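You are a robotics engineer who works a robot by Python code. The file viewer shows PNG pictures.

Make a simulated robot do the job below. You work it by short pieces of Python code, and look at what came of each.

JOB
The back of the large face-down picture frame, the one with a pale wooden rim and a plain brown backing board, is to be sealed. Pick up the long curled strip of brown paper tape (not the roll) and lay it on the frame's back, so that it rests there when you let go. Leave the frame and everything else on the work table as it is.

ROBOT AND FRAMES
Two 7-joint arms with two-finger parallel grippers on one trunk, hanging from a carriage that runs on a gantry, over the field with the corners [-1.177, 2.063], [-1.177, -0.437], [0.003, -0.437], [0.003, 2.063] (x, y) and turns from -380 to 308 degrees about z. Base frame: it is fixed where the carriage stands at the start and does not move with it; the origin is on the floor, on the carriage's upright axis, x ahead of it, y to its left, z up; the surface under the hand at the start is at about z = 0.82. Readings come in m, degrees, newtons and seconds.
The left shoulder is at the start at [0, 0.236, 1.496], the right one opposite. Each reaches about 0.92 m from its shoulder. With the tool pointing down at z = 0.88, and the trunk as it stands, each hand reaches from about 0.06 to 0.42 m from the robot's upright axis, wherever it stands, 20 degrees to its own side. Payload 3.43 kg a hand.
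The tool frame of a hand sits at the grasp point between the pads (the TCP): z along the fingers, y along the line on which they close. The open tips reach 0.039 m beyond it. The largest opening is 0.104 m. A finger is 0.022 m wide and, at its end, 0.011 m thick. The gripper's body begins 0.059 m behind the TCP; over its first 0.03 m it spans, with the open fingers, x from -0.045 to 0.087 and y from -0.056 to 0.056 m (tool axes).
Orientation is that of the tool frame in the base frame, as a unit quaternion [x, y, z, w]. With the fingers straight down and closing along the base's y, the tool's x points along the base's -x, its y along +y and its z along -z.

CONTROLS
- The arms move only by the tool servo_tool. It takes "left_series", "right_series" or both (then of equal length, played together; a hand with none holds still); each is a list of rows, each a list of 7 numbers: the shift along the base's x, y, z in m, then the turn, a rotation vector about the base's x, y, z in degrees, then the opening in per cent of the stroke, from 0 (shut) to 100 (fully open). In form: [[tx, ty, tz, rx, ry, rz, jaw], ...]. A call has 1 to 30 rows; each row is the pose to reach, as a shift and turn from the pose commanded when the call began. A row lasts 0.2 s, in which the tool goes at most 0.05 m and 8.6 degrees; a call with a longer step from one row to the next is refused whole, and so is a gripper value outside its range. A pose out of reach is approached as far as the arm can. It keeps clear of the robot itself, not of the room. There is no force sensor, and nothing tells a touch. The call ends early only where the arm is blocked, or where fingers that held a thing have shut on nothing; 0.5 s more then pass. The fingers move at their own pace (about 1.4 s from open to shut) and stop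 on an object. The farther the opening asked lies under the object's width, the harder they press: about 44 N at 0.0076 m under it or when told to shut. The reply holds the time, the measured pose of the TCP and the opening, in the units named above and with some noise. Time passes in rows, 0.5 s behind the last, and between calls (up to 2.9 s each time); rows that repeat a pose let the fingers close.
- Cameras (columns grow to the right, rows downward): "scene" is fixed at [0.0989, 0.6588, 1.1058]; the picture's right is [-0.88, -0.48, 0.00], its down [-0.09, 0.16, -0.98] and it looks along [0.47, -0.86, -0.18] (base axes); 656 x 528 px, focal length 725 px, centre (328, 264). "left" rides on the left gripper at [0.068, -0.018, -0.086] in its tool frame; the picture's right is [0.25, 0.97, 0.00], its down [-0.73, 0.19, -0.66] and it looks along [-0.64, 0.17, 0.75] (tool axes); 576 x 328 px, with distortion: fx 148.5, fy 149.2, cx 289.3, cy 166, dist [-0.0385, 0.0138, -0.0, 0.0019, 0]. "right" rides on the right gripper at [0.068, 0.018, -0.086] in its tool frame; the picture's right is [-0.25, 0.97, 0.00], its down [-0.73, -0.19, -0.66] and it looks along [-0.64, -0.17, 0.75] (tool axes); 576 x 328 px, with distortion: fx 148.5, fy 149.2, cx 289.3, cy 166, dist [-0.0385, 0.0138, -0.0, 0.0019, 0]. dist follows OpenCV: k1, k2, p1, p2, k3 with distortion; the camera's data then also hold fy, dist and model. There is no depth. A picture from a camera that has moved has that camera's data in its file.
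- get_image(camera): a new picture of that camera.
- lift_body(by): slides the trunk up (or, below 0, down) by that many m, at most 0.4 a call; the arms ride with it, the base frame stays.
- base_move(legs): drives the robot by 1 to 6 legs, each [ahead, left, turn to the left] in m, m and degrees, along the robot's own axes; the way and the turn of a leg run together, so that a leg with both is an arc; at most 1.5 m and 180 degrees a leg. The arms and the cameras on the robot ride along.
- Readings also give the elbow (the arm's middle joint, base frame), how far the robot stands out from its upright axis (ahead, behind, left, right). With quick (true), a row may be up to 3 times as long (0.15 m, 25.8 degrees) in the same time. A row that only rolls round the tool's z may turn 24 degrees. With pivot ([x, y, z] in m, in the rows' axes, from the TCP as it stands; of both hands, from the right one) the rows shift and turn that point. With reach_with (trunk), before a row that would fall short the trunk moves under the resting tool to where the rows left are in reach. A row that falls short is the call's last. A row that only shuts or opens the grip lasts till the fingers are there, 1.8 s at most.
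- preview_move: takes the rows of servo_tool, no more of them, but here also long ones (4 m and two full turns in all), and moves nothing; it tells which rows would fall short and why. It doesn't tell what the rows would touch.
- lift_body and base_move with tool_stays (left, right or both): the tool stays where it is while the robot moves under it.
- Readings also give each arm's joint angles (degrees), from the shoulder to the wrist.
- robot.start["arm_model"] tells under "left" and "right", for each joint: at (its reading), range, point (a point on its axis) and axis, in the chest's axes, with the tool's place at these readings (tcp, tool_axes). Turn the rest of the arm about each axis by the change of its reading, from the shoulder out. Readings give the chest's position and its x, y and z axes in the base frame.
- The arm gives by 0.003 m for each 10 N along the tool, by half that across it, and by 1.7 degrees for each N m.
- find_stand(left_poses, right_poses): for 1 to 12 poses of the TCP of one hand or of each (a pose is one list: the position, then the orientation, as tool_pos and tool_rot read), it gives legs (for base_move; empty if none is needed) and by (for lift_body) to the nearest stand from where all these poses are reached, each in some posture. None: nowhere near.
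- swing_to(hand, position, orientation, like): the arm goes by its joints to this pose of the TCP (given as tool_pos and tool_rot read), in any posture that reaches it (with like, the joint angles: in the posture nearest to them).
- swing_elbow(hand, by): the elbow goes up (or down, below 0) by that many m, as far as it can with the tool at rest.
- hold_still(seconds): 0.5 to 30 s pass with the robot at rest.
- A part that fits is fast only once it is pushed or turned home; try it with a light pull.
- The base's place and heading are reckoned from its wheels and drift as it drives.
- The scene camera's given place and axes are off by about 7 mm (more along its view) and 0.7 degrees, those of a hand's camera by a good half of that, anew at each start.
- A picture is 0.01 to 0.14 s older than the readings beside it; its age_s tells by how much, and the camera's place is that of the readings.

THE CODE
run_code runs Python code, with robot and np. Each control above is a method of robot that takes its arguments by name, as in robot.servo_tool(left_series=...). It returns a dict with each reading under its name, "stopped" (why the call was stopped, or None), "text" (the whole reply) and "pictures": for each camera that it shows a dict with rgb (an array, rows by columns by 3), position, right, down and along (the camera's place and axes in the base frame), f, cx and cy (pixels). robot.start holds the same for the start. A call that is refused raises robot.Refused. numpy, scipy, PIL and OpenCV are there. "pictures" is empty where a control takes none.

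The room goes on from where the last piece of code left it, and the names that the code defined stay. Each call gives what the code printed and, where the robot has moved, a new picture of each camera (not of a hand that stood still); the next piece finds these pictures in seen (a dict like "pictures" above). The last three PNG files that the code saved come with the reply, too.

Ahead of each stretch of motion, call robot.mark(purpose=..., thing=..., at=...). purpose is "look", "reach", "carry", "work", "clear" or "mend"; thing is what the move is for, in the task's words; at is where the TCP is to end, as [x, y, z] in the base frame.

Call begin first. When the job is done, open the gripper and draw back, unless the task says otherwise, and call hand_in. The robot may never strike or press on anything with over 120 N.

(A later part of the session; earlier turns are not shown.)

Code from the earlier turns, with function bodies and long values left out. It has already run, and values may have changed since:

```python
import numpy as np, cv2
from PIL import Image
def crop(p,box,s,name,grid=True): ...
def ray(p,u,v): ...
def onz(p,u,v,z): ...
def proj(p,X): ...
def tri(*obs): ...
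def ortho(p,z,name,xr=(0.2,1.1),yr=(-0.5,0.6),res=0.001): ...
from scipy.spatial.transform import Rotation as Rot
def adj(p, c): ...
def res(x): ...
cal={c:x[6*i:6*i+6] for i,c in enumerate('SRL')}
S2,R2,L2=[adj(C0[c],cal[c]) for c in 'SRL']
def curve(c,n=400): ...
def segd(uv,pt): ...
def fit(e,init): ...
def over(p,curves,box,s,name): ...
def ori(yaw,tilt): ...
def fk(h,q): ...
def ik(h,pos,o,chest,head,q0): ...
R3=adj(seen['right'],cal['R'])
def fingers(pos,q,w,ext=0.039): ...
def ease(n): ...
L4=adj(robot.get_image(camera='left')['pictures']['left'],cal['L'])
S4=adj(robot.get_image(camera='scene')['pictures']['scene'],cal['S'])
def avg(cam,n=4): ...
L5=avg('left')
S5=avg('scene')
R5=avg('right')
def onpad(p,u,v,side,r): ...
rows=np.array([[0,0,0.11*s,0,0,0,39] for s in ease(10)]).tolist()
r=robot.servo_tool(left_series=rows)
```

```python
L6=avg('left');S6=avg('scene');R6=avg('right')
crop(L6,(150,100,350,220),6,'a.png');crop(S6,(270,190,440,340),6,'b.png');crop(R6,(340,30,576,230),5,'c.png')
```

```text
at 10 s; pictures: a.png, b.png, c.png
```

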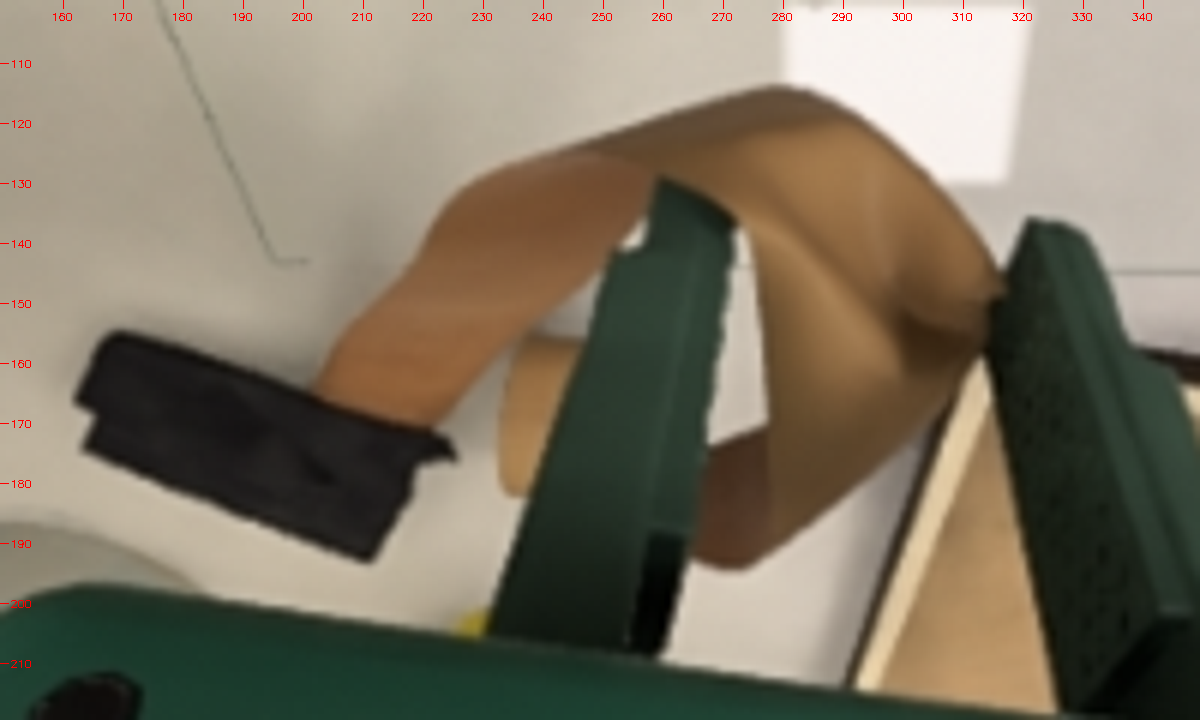

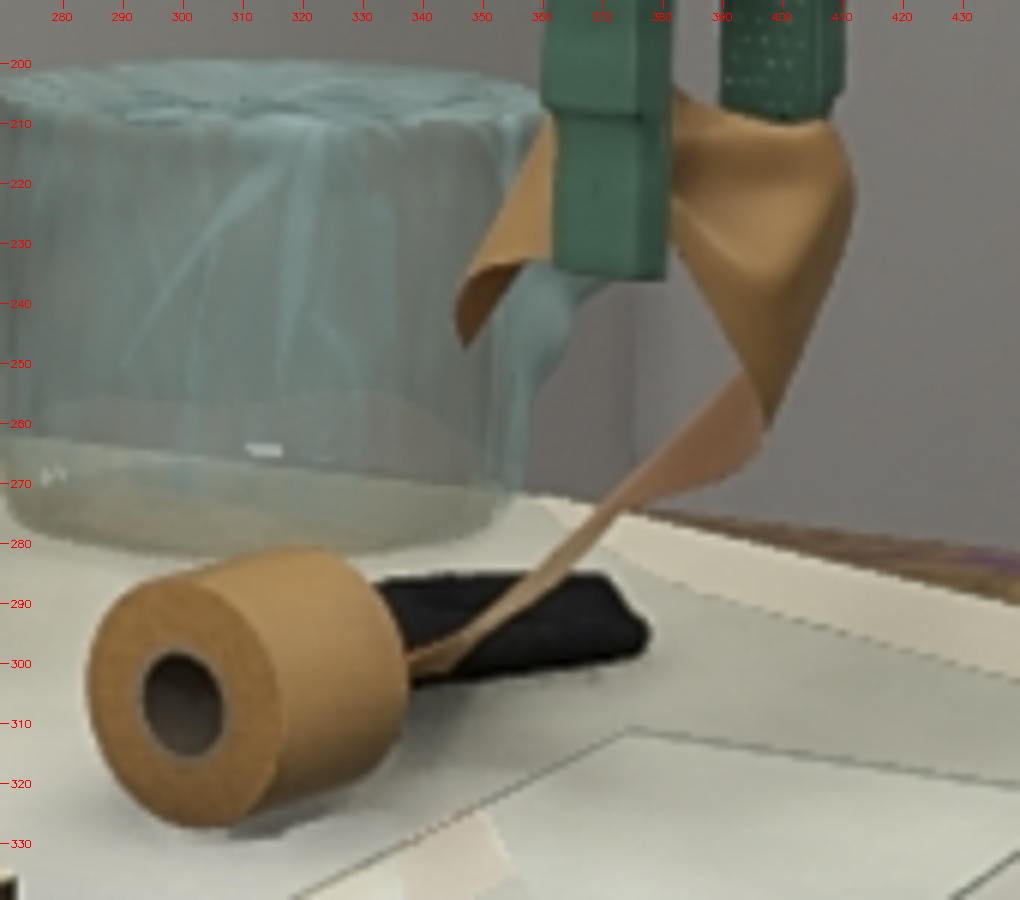

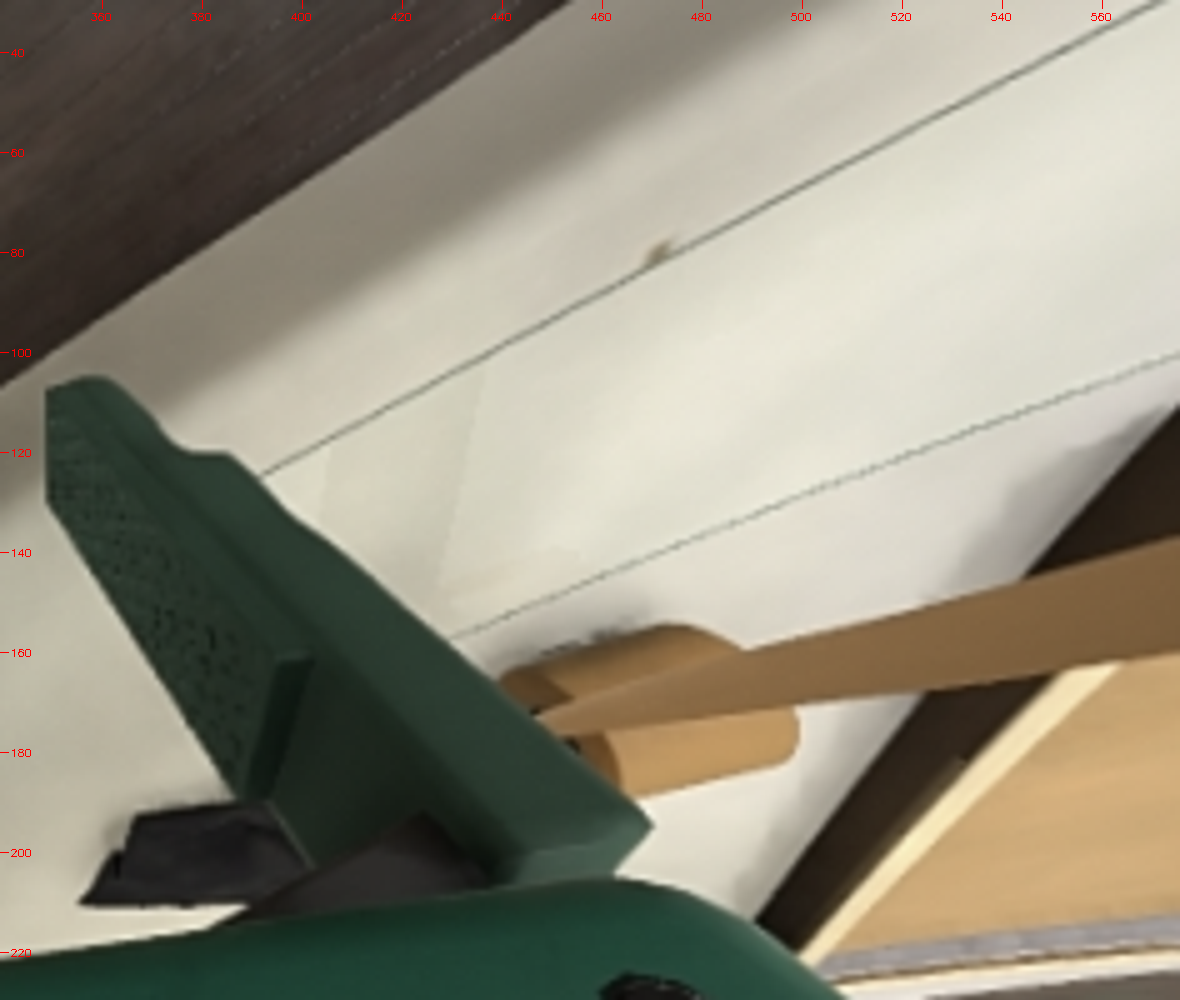

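```python
kw=dict(xr=(0.48,0.74),yr=(-0.48,-0.15),res=0.0005)
ims=[]
for p in(L2,R2,L6,R6):
    ortho(p,0.83,'t.png',**kw);ims.append(np.array(Image.open('t.png')))
Image.fromarray(np.vstack([np.hstack(ims[:2]),np.hstack(ims[2:])])).save('a.png')
ims=[]
for p in(S2,S5,S6):
    crop(p,(320,275,390,315),10,'t.png');ims.append(np.array(Image.open('t.png')))
ims2=[]
for p in(R3,R5,R6):
    crop(p,(345,180,415,220),10,'t.png');ims2.append(np.array(Image.open('t.png')))
import os;os.remove('t.png')
Image.fromarray(np.hstack([np.vstack(ims),np.vstack(ims2)])).save('b.png')
crop(L6,(260,120,340,180),12,'c.png')
Image.open('a.png').save('a.png')
```

```text
at 10 s; pictures: b.png, c.png, a.png
```

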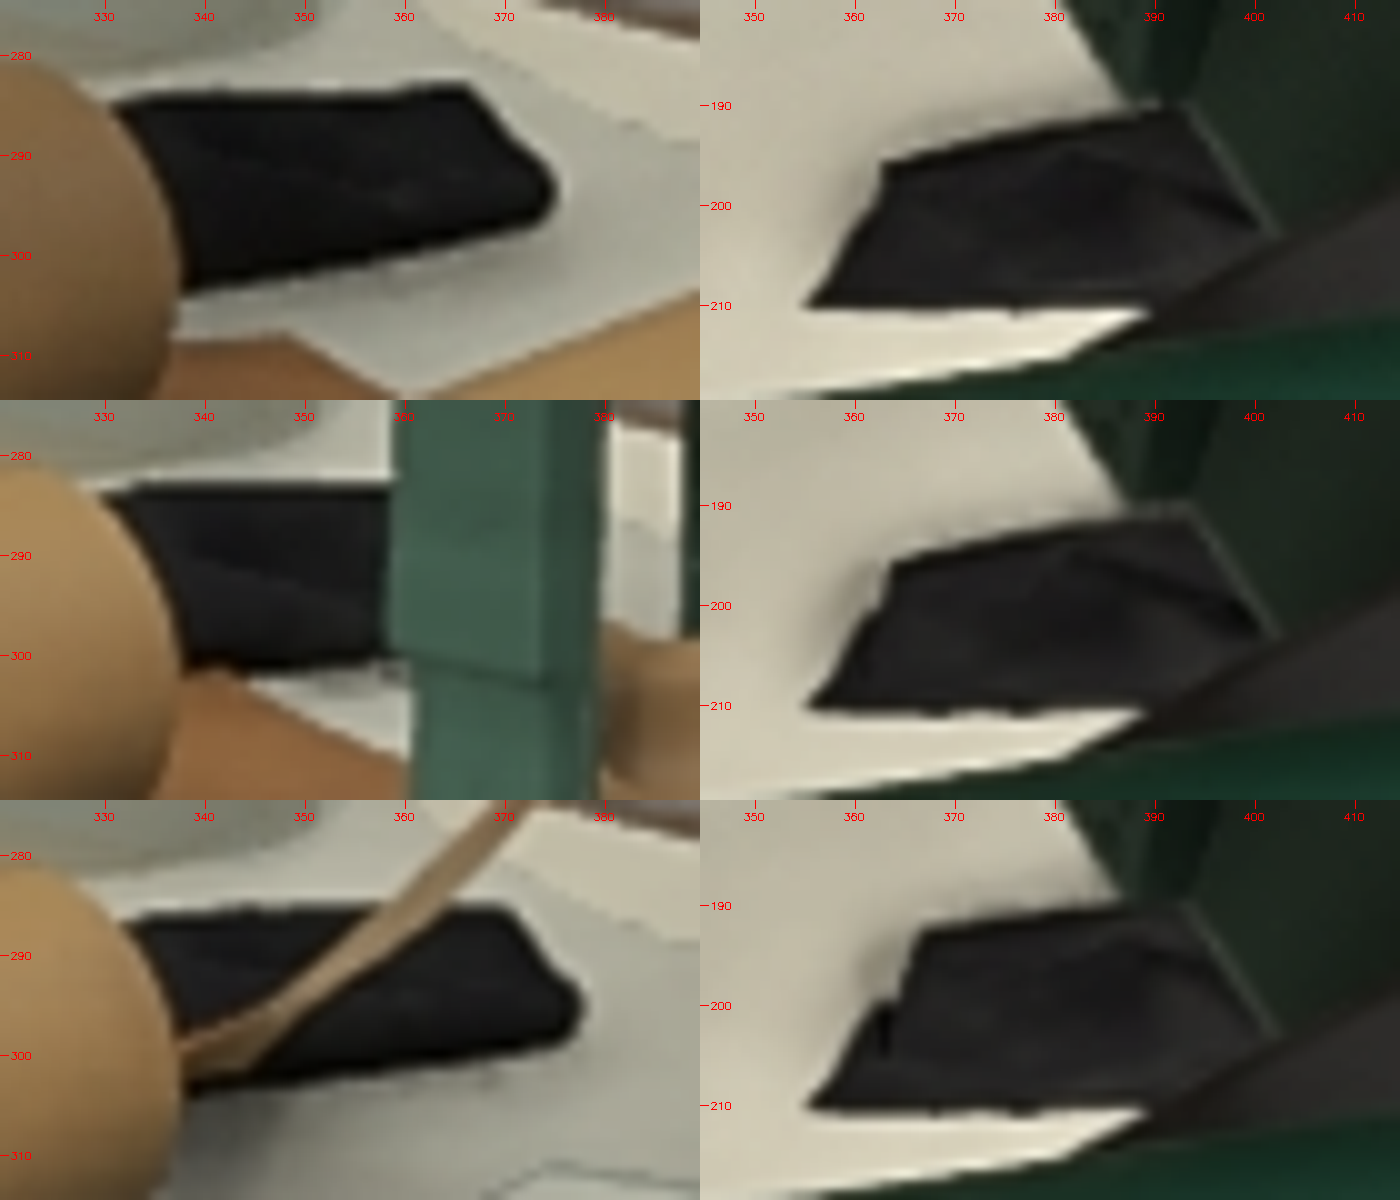

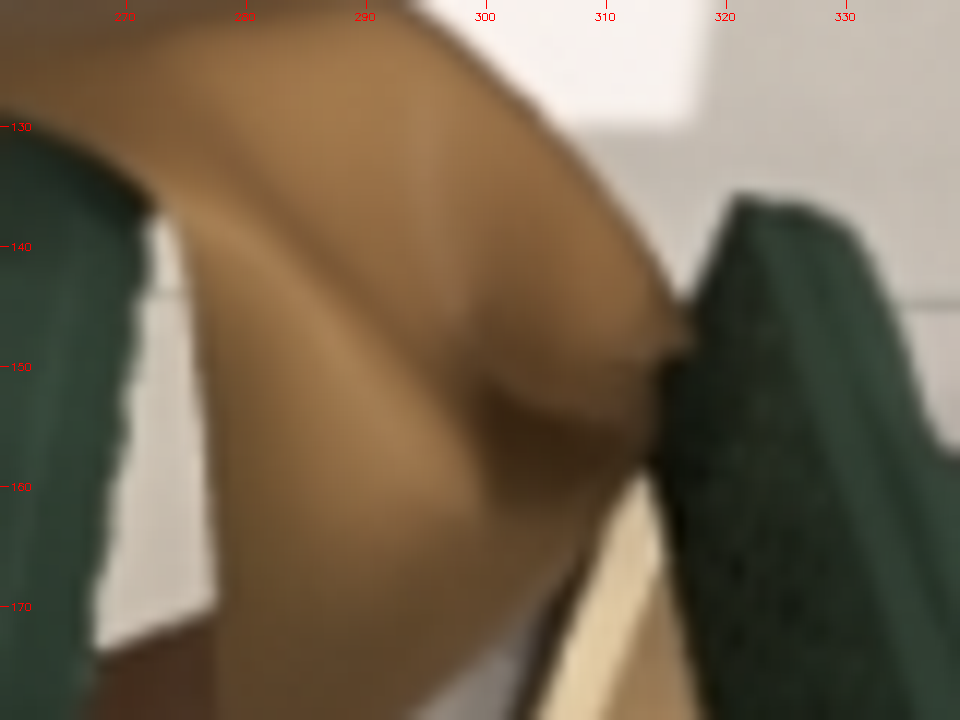

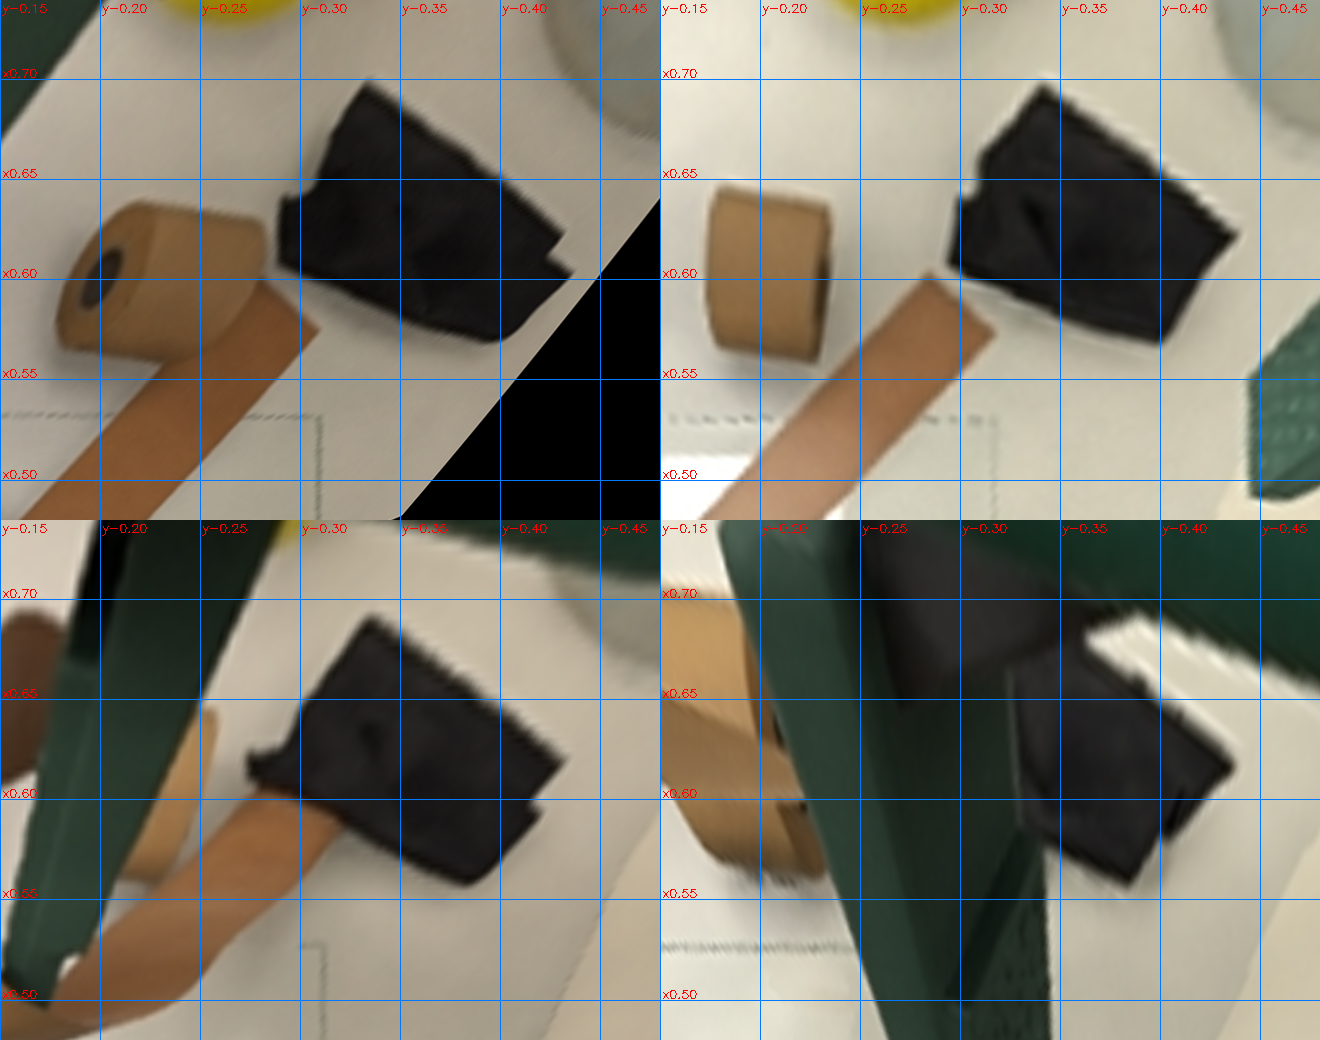

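```python
L6=avg('left',12);S6=avg('scene',8);R6=avg('right',10)
def br(p,g=0.5,k=1.5):
    q=dict(p);q['rgb']=np.clip(255*k*(p['rgb']/255.)**g,0,255).astype(np.uint8);return q
def st(p,lo,hi):
    q=dict(p);q['rgb']=np.clip((p['rgb'].astype(float)-lo)/(hi-lo)*255,0,255).astype(np.uint8);return q
crop(st(L6,10,90),(155,140,240,200),13,'a.png');crop(st(S6,5,60),(325,275,385,312),18,'b.png');crop(st(R2,10,80),(250,145,310,188),16,'c.png')
```

```text
at 10 s; pictures: a.png, b.png, c.png
```

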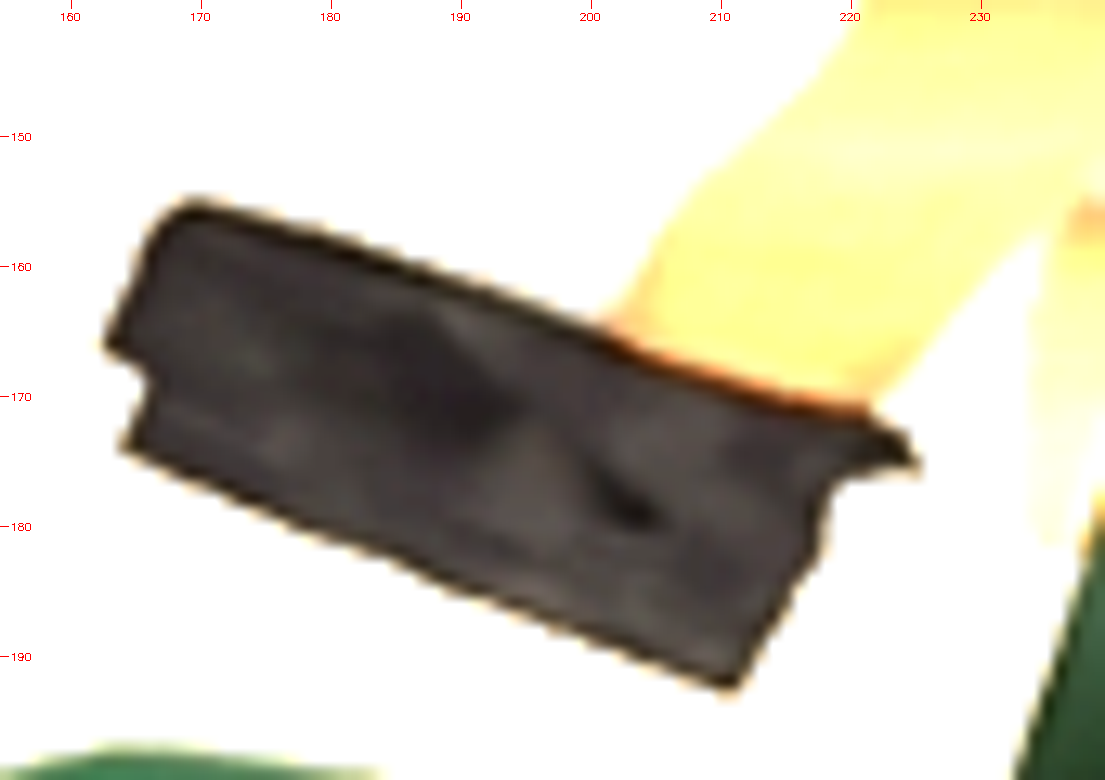

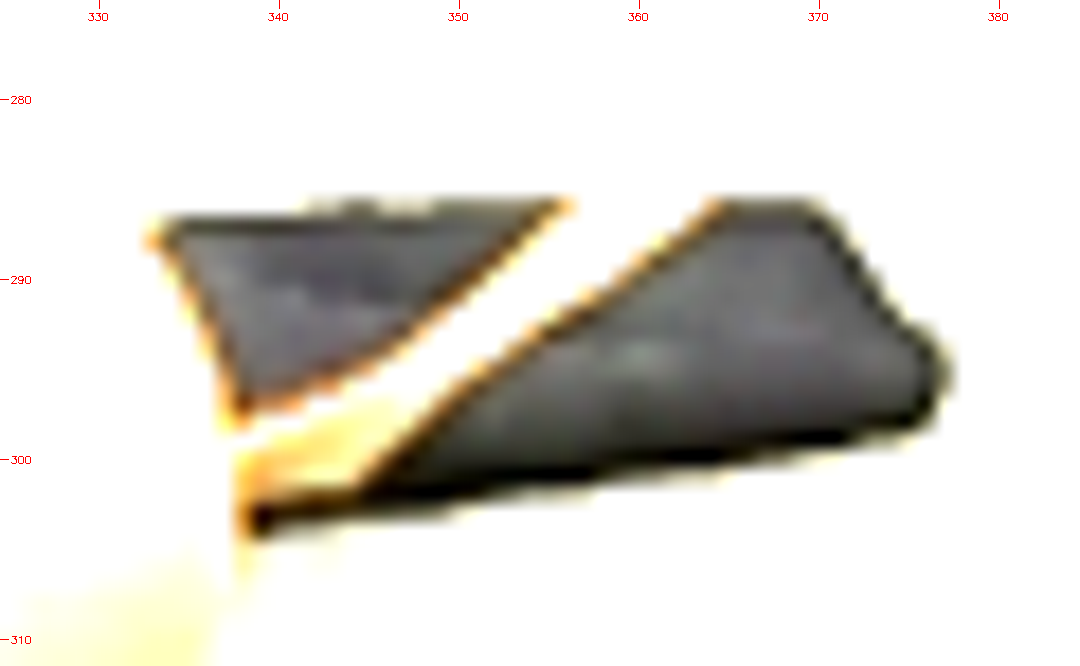

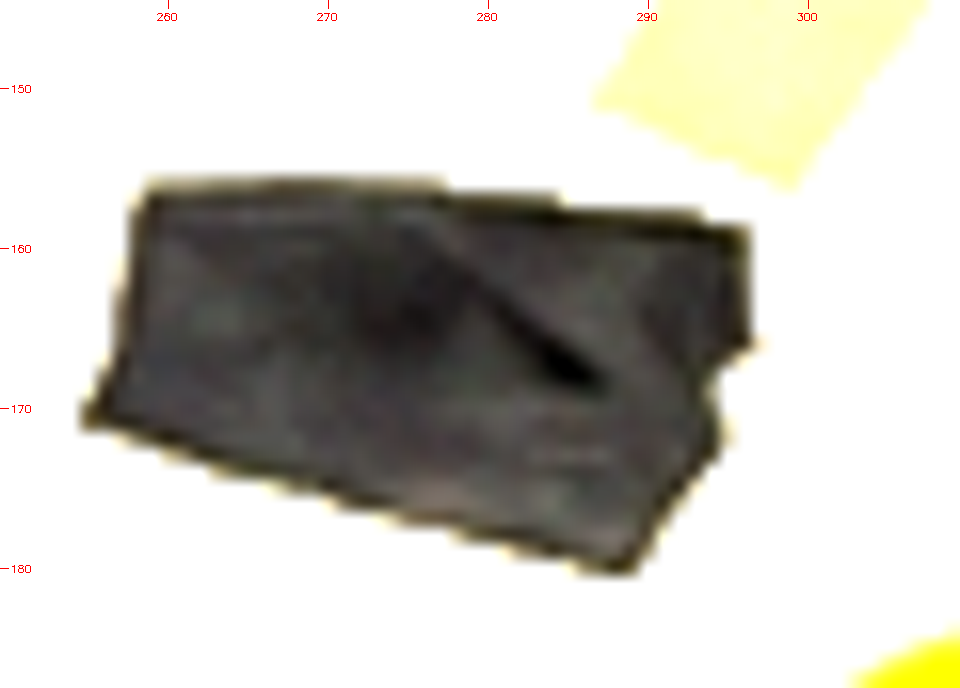

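```python
d=np.array([-0.008,0.010,0.027])
rows=np.array([[*(d*s),0,0,0,39] for s in ease(4)]).tolist()
print(robot.preview_move(left_series=rows)['text'])
robot.mark(purpose='carry',thing='long curled strip of brown paper tape',at=(np.array([0.4305,-0.111,1.005])+d).tolist())
r=robot.servo_tool(left_series=rows);print(r['text'])
L7=avg('left');S7=avg('scene');R7=avg('right')
crop(L7,(150,100,350,220),6,'a.png');crop(S7,(270,170,440,340),6,'b.png');crop(R7,(345,180,415,220),10,'c.png')
```

```text
every row is in reach
t: 11.3
left_tool_pos: [0.4233, -0.0997, 1.0321]
left_tool_rot: [0.123, 0.992, 0.0, -0.001]
left_grip_width: 0.0405
left_joint angles: [-20.6, -4.6, 38.4, 84.4, 104.7, 165.0, 134.4]
left_elbow: [0.1722, 0.1422, 1.1018]
right_tool_pos: [0.2646, -0.3967, 0.9739]
right_tool_rot: [0.202, 0.979, 0.0, 0.0]
right_grip_width: 0.1039
right_joint angles: [3.4, 6.2, -9.1, 119.6, 110.6, 158.8, 107.2]
right_elbow: [-0.0519, -0.2353, 1.0531]
left joints allow a turn about the tool's z of: [330.0, -30.0]
trunk travel left (down, up): [-0.39, 0.25]
robot x, y, heading: [0.0, 0.0023, -23.3]
stands out: [0.492, 0.098, 0.327, 0.326]
chest position: [0.0002, -0.0002, 1.3775]
chest axes: [[0.9181, -0.3963, 0.0], [0.3963, 0.9181, 0.0], [0.0, 0.0, 1.0]]
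at 12 s; pictures: scene, left, a.png, b.png, c.png
```

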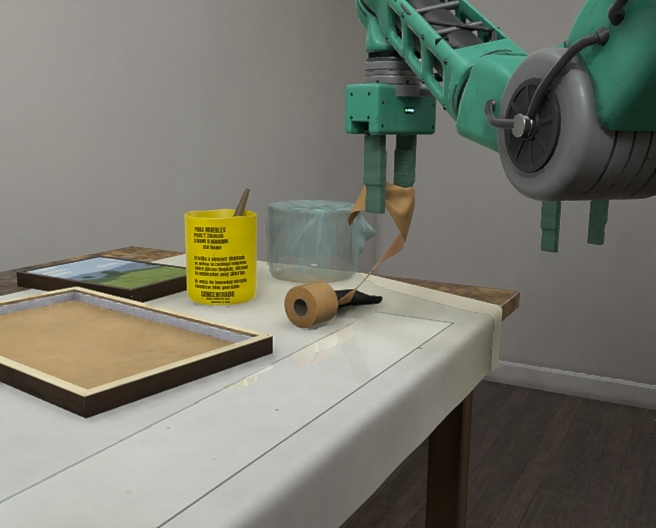

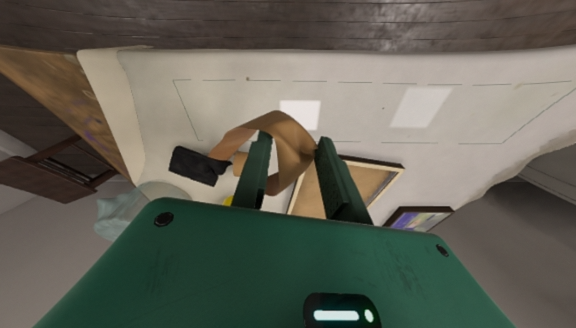

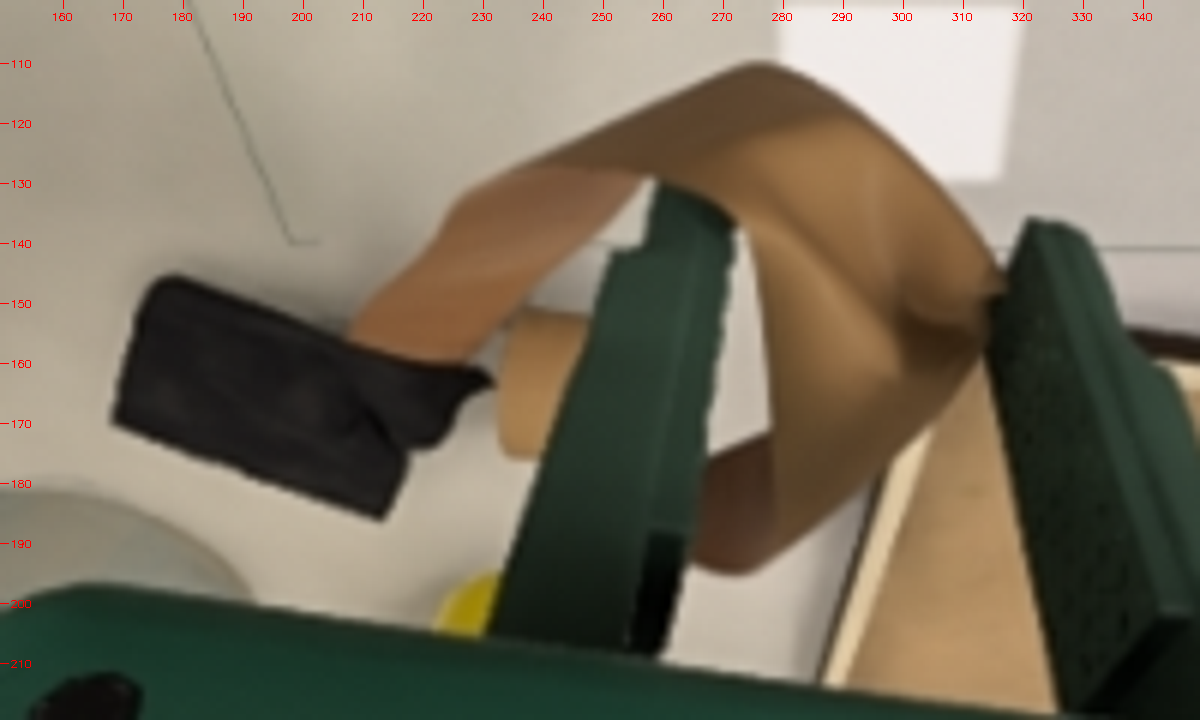

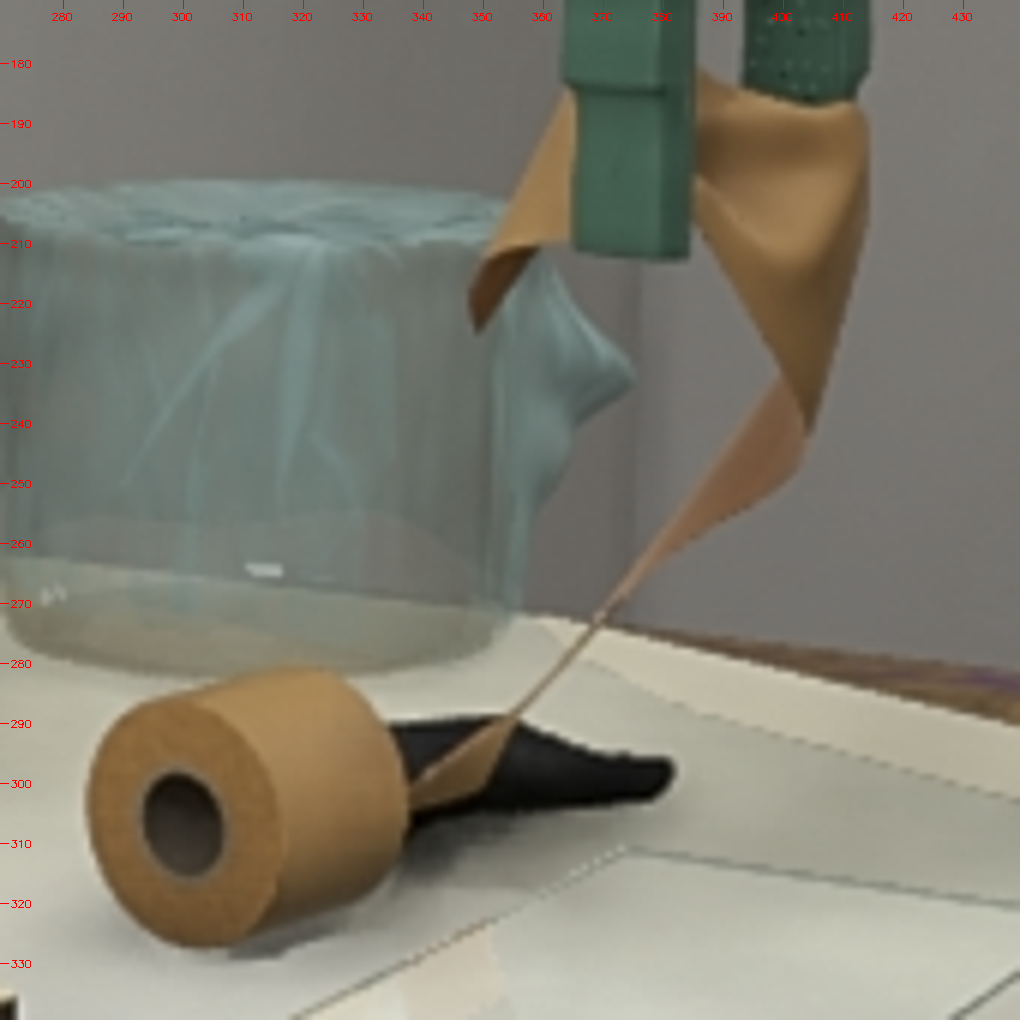

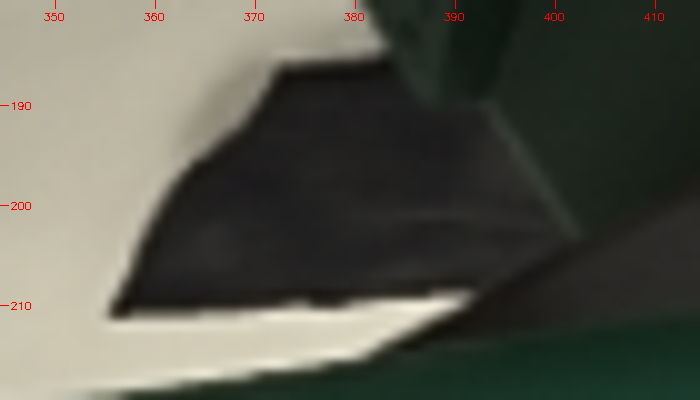

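```python
print('M entry now',tri((L7,207.5,156.5),(S7,350,301)))
print('M entry before',tri((L6,201.5,165.5),(S6,344,301.5)))
print('P entry',onz(L7,227,160.5,.83).round(3))
print('cloth near right corner',tri((L7,177,146),(S7,381.5,298)),tri((R7,372.5,186),(S7,381.5,298)))
print('g1',onz(L7,197.7,140,.822).round(4),'g2',onz(L7,174,80.5,.822).round(4),onz(S7,374,310.5,.822).round(4))
ims=[]
for p in(R2,L7):
    ortho(br(p,.6,1.1),0.83,'t.png',xr=(0.48,0.74),yr=(-0.46,-0.18),res=0.0004);ims.append(np.array(Image.open('t.png')))
os.remove('t.png')
Image.fromarray(np.hstack(ims)).save('a.png')
crop(st(L7,10,90),(160,135,245,195),13,'b.png')
qR=np.array(r['right_joint angles']);qL=np.array(r['left_joint angles'])
for head,dz in[(0,0),(0,-.08),(5,0),(10,0),(15,0)]:
    ch=[0,0,1.3775+dz]
    print(head,dz,'left',[a.round(0) for a in ik('left',np.array(r['left_tool_pos']),ori(-14,0),ch,head,qL)])
    for yaw,tilt in[(-20,0),(0,0),(-20,15),(0,15)]:
        o=ori(yaw,tilt);q,e=ik('right',np.array([.605,-.31,.824])-.022*o.apply([0,0,1]),o,ch,head,qR);print('    ',yaw,tilt,q.round(0),round(e,1))
```

```text
M entry now (array([ 0.5683, -0.3011,  0.8372]), [array([-0.2, -0.4]), array([-0.6, -0.3])])
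M entry before (array([ 0.5885, -0.3222,  0.8292]), [array([-0.1, -0.3]), array([-0.3, -0.2])])
P entry [ 0.588 -0.261  0.83 ]
cloth near right corner (array([ 0.544 , -0.3679,  0.8306]), [array([0.1, 0.1]), array([0.2, 0.1])]) (array([ 0.5425, -0.3651,  0.8305]), [array([0.3, 0.4]), array([0.4, 0.6])])
g1 [ 0.5329 -0.3179  0.822 ] g2 [ 0.4095 -0.3127  0.822 ] [ 0.5357 -0.3206  0.822 ]
0 0 left [array([-38.,   8.,  44.,  58., 123., 143., 148.]), np.float64(0.0)]
     -20 0 [  7.  45.  -5.  41. 151.  96. 164.] 0.0
     0 0 [  7.  44.  -5.  41. 151.  96. 144.] 0.0
     -20 15 [  6.  28.  -4.  65. 150.  88. 169.] 0.0
     0 15 [  8.  27.  -3.  64. 157.  87. 146.] 0.0
0 -0.08 left [array([-38.,   4.,  74.,  35., 121., 147., 145.]), np.float64(0.0)]
     -20 0 [  7.  40.  -3.  58. 141. 116. 154.] 0.0
     0 0 [  7.  40.  -2.  57. 141. 116. 134.] 0.0
     -20 15 [  6.  27.  -3.  77. 144. 104. 162.] 0.0
     0 15 [  8.  26.  -2.  77. 150. 104. 140.] 0.0
5 0 left [array([-42.,  14.,  39.,  58., 124., 143., 147.]), np.float64(0.0)]
     -20 0 [ 12.  37.  -4.  51. 148. 102. 161.] 0.0
     0 0 [ 12.  37.  -4.  51. 148. 102. 141.] 0.0
     -20 15 [ 11.  23.  -4.  71. 150.  90. 168.] 0.0
     0 15 [ 13.  23.  -3.  71. 156.  90. 145.] 0.0
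10 0 left [array([-46.,  19.,  33.,  58., 125., 142., 146.]), np.float64(0.0)]
     -20 0 [ 18.  32.  -4.  59. 147. 106. 159.] 0.0
     0 0 [ 18.  32.  -3.  59. 147. 106. 139.] 0.0
     -20 15 [ 16.  19.  -4.  76. 149.  92. 167.] 0.0
     0 15 [ 19.  18.  -3.  76. 155.  92. 144.] 0.0
15 0 left [array([-49.,  25.,  27.,  58., 126., 141., 146.]), np.float64(0.0)]
     -20 0 [ 24.  27.  -3.  66. 145. 109. 156.] 0.0
     0 0 [ 24.  27.  -2.  65. 145. 109. 136.] 0.0
     -20 15 [ 22.  15.  -3.  81. 149.  94. 165.] 0.0
     0 15 [ 25.  15.  -3.  81. 155.  93. 142.] 0.0
at 12 s; pictures: a.png, b.png
```

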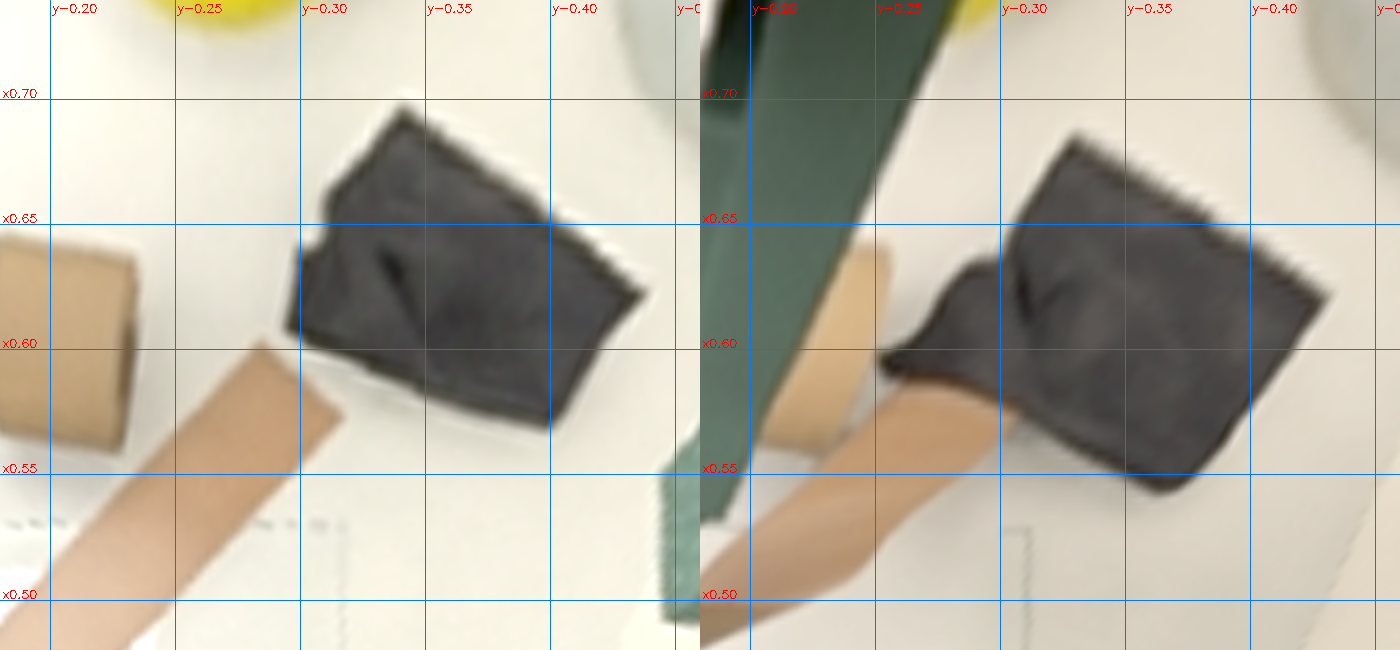

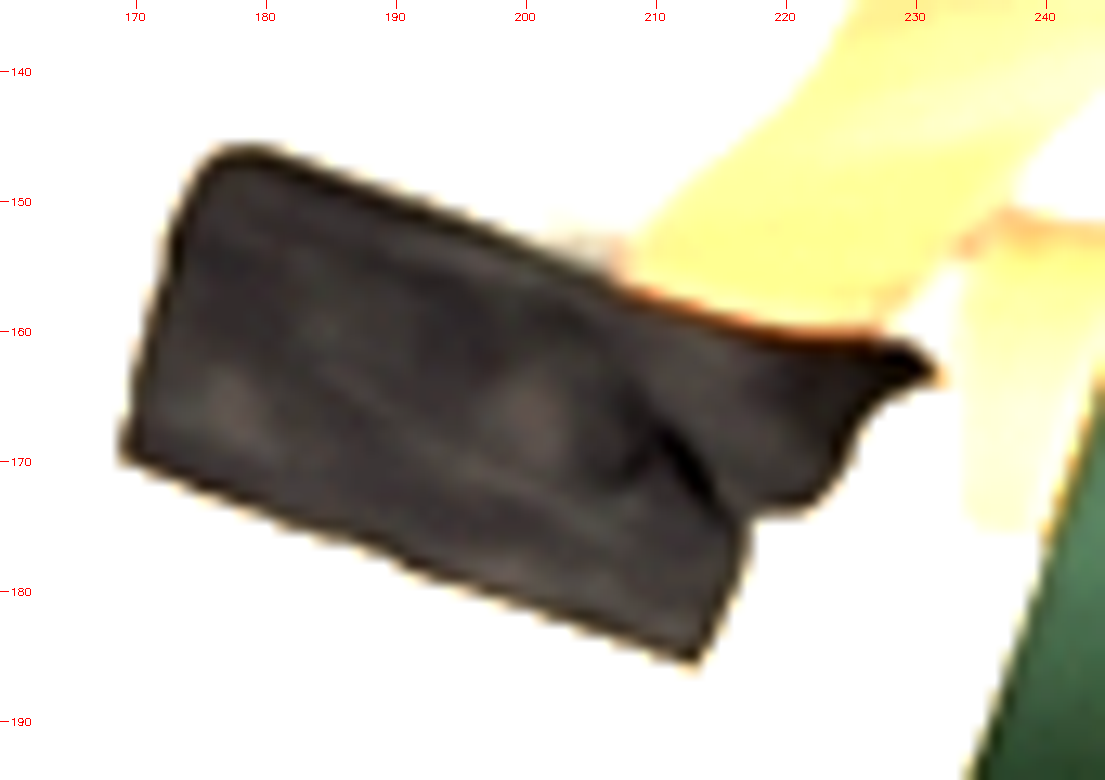

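```python
for pos in([0.2646,-0.3967,0.974],[0.42,-0.385,0.955]):
  q=qR
  for head in(-23,-15,-5,0,5):
    q,e=ik('right',np.array(pos),ori(-23.3,0),[0,0,1.3775],head,q);print(pos,head,q.round(0),round(e,1))
o=ori(-20,0).as_quat().tolist()
print(robot.find_stand(right_poses=[[0.612,-0.32,0.84]+o,[0.635,-0.35,0.84]+o,[0.612,-0.32,0.92]+o])['text'])
for head in(5,8,10):
  for pos in([0.612,-0.32,0.84],[0.635,-0.35,0.84]):
    q,e=ik('right',np.array(pos),ori(-18,0),[0,0,1.3775],head,qR);print(pos,head,q.round(0),round(e,1))
```

```text
[0.2646, -0.3967, 0.974] -23 [  4. -13.  28.  99. 118. 150. 115.] 0.0
[0.2646, -0.3967, 0.974] -15 [ 12. -35.  54.  89. 127. 139. 123.] 0.0
[0.2646, -0.3967, 0.974] -5 [ 25. -41.  51.  99. 126. 140. 120.] 0.0
[0.2646, -0.3967, 0.974] 0 [ 31. -42.  47. 105. 125. 141. 117.] 0.0
[0.2646, -0.3967, 0.974] 5 [ 39. -43.  42. 110. 125. 142. 115.] 0.0
[0.42, -0.385, 0.955] -23 [ -5.  24.   1.  82. 129. 135. 135.] 0.0
[0.42, -0.385, 0.955] -15 [  3.  10.  17.  80. 128. 137. 133.] 0.0
[0.42, -0.385, 0.955] -5 [ 14.  -6.  36.  77. 129. 136. 133.] 0.0
[0.42, -0.385, 0.955] 0 [ 20. -14.  45.  76. 130. 135. 133.] 0.0
[0.42, -0.385, 0.955] 5 [ 26. -21.  49.  77. 130. 134. 133.] 0.0
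legs: [[0.0, 0.0, 60.0]]
by: -0.1
[0.612, -0.32, 0.84] 5 [ 13.  41.  -5.  46. 150.  98. 160.] 0.0
[0.635, -0.35, 0.84] 5 [ 16.  56.  -9.  26. 155.  86. 162.] 0.0
[0.612, -0.32, 0.84] 8 [ 16.  37.  -4.  51. 149. 101. 158.] 0.0
[0.635, -0.35, 0.84] 8 [ 19.  47.  -6.  37. 152.  93. 159.] 0.0
[0.612, -0.32, 0.84] 10 [ 19.  34.  -4.  55. 148. 103. 157.] 0.0
[0.635, -0.35, 0.84] 10 [ 21.  44.  -5.  42. 151.  96. 158.] 0.0
at 12 s; pictures: scene
```

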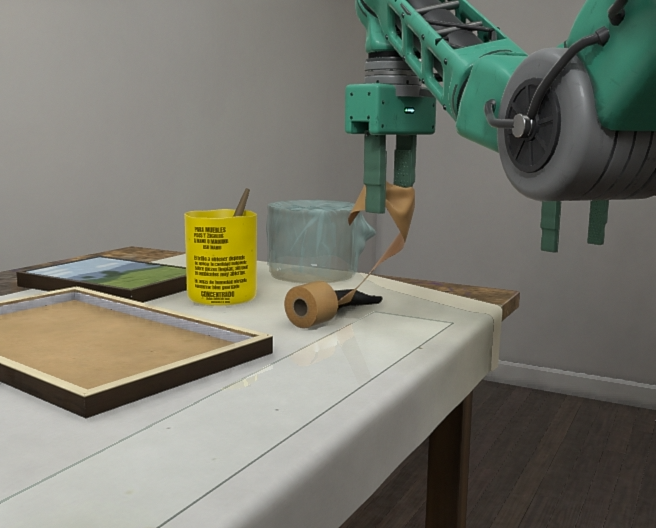

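```python
pR=np.array(r['right_tool_pos']);pL=np.array(r['left_tool_pos'])
for head,dz in[(5,0),(10,0),(15,0),(20,0),(25,0),(10,-.08),(15,-.08)]:
    Rz=Rot.from_euler('z',-23.3-head,degrees=True)
    rows=[[*(Rz.apply(p)+[0,0,-dz]-pR),0,0,-18-head,20] for p in([0.612,-0.32,0.92],[0.612,-0.32,0.84],[0.635,-0.35,0.84])]
    print(head,dz,robot.preview_move(right_series=np.array(rows).tolist())['text'])
for p in([0.665,0.062,1.02],[0.665,0.062,0.90],[0.70,0.08,0.90]):
    print(p,robot.preview_move(left_series=np.array([[*(np.array(p)-pL),0,0,28,39]]).tolist())['text'])
```

```text
5 0 every row is in reach
10 0 every row is in reach
15 0 every row is in reach
20 0 every row is in reach
25 0 every row is in reach
10 -0.08 every row is in reach
15 -0.08 every row is in reach
[0.665, 0.062, 1.02] every row is in reach
[0.665, 0.062, 0.9] every row is in reach
[0.7, 0.08, 0.9] every row is in reach
at 12 s; pictures: scene
```

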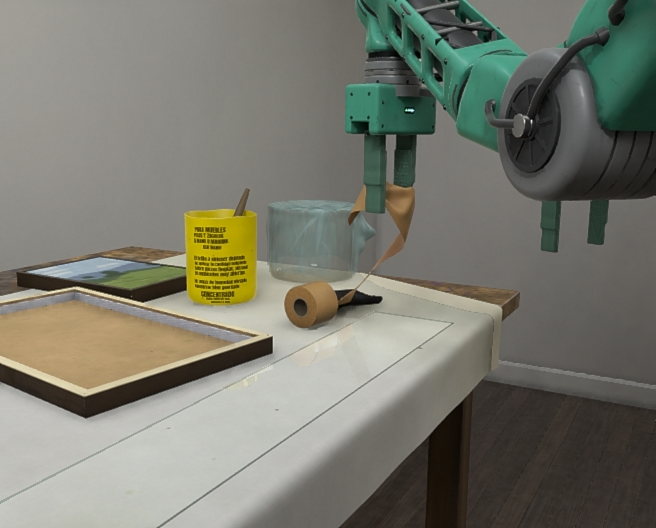

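```python
robot.mark(purpose='mend',thing='black cloth snagged on the tape strip',at=[0.612,-0.32,0.84])
dR=np.array([0.44,-0.375,0.95])-pR; dL=np.array([-0.008,-0.015,-0.012])
e=ease(7)
rr=np.array([[*(dR*s),0,0,5*s,100-80*s] for s in e]).tolist()
rl=np.array([[*(dL*s),0,0,0,39] for s in e]).tolist()
print(robot.preview_move(left_series=rl,right_series=rr)['text'])
r=robot.servo_tool(left_series=rl,right_series=rr);print(r['stopped'],r['left_tool_pos'],r['right_tool_pos'])
if not r['stopped']:
    r=robot.base_move(legs=[[0,0,33]],tool_stays='both');print(r['text'])
```

```text
every row is in reach
None [0.4148, -0.116, 1.0207] [0.4383, -0.3752, 0.9458]
t: 19.0
left_tool_pos: [0.4128, -0.1208, 1.0215]
left_tool_rot: [0.129, 0.992, -0.001, 0.001]
left_grip_width: 0.0405
left_joint angles: [-47.1, 22.6, 23.9, 63.5, 124.8, 141.6, 148.3]
left_elbow: [0.1225, 0.1056, 1.1441]
right_tool_pos: [0.4323, -0.3818, 0.9471]
right_tool_rot: [0.166, 0.986, -0.001, 0.002]
right_grip_width: 0.0208
right_joint angles: [29.5, 6.9, -6.0, 111.4, 120.9, 146.7, 119.5]
right_elbow: [0.0898, -0.2534, 1.0536]
trunk travel left (down, up): [-0.388, 0.252]
robot x, y, heading: [0.0007, -0.0002, 8.9]
stands out: [0.443, 0.1, 0.336, 0.504]
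chest position: [-0.0009, 0.0007, 1.3754]
chest axes: [[0.9881, 0.1541, 0.0], [-0.1541, 0.9881, 0.0001], [0.0, -0.0001, 1.0]]
at 19 s; pictures: scene, right, left
```

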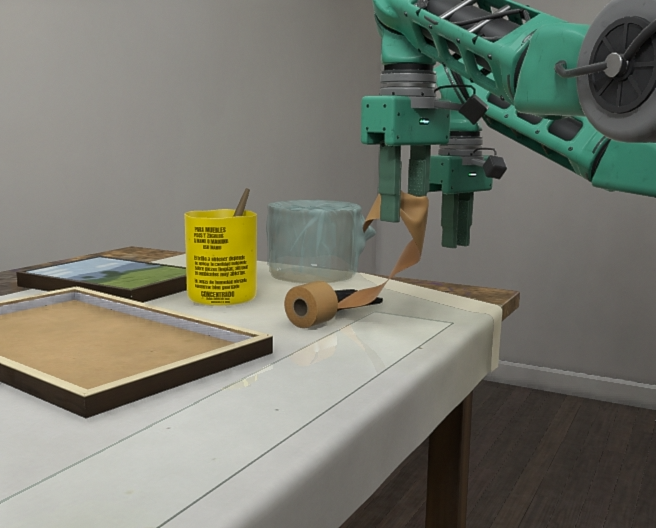

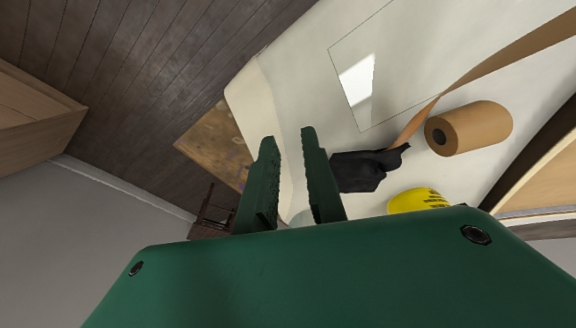

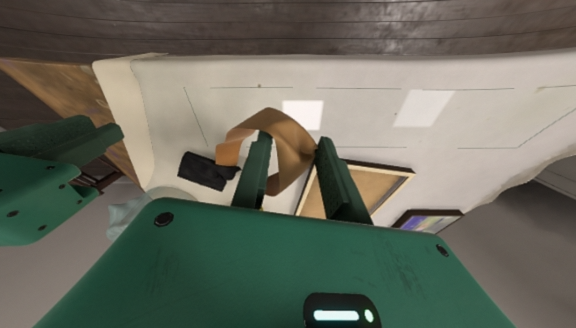

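```python
L8=avg('left');S8=avg('scene');R8=avg('right',8)
crop(br(R8,.6,1.2),(320,100,460,205),9,'a.png');crop(S8,(320,185,490,325),7,'b.png');crop(br(R8,.7,1.1),(240,110,340,190),9,'c.png')
print('g1',onz(R8,360.5,133.5,.822).round(4),'g2',onz(R8,327,48.5,.822).round(4))
print(tri((R8,360.5,133.5),(S8,374,310.5)),tri((R8,327,48.5),(S8,453,322.7)))
```

```text
g1 [ 0.5368 -0.316   0.822 ] g2 [ 0.4083 -0.315   0.822 ]
(array([ 0.5345, -0.3164,  0.8237]), [array([-0.3, -0.4]), array([-0.4, -0.4])]) (array([ 0.4084, -0.315 ,  0.8226]), [array([0.1, 0.1]), array([0.1, 0. ])])
at 19 s; pictures: a.png, b.png, c.png
```

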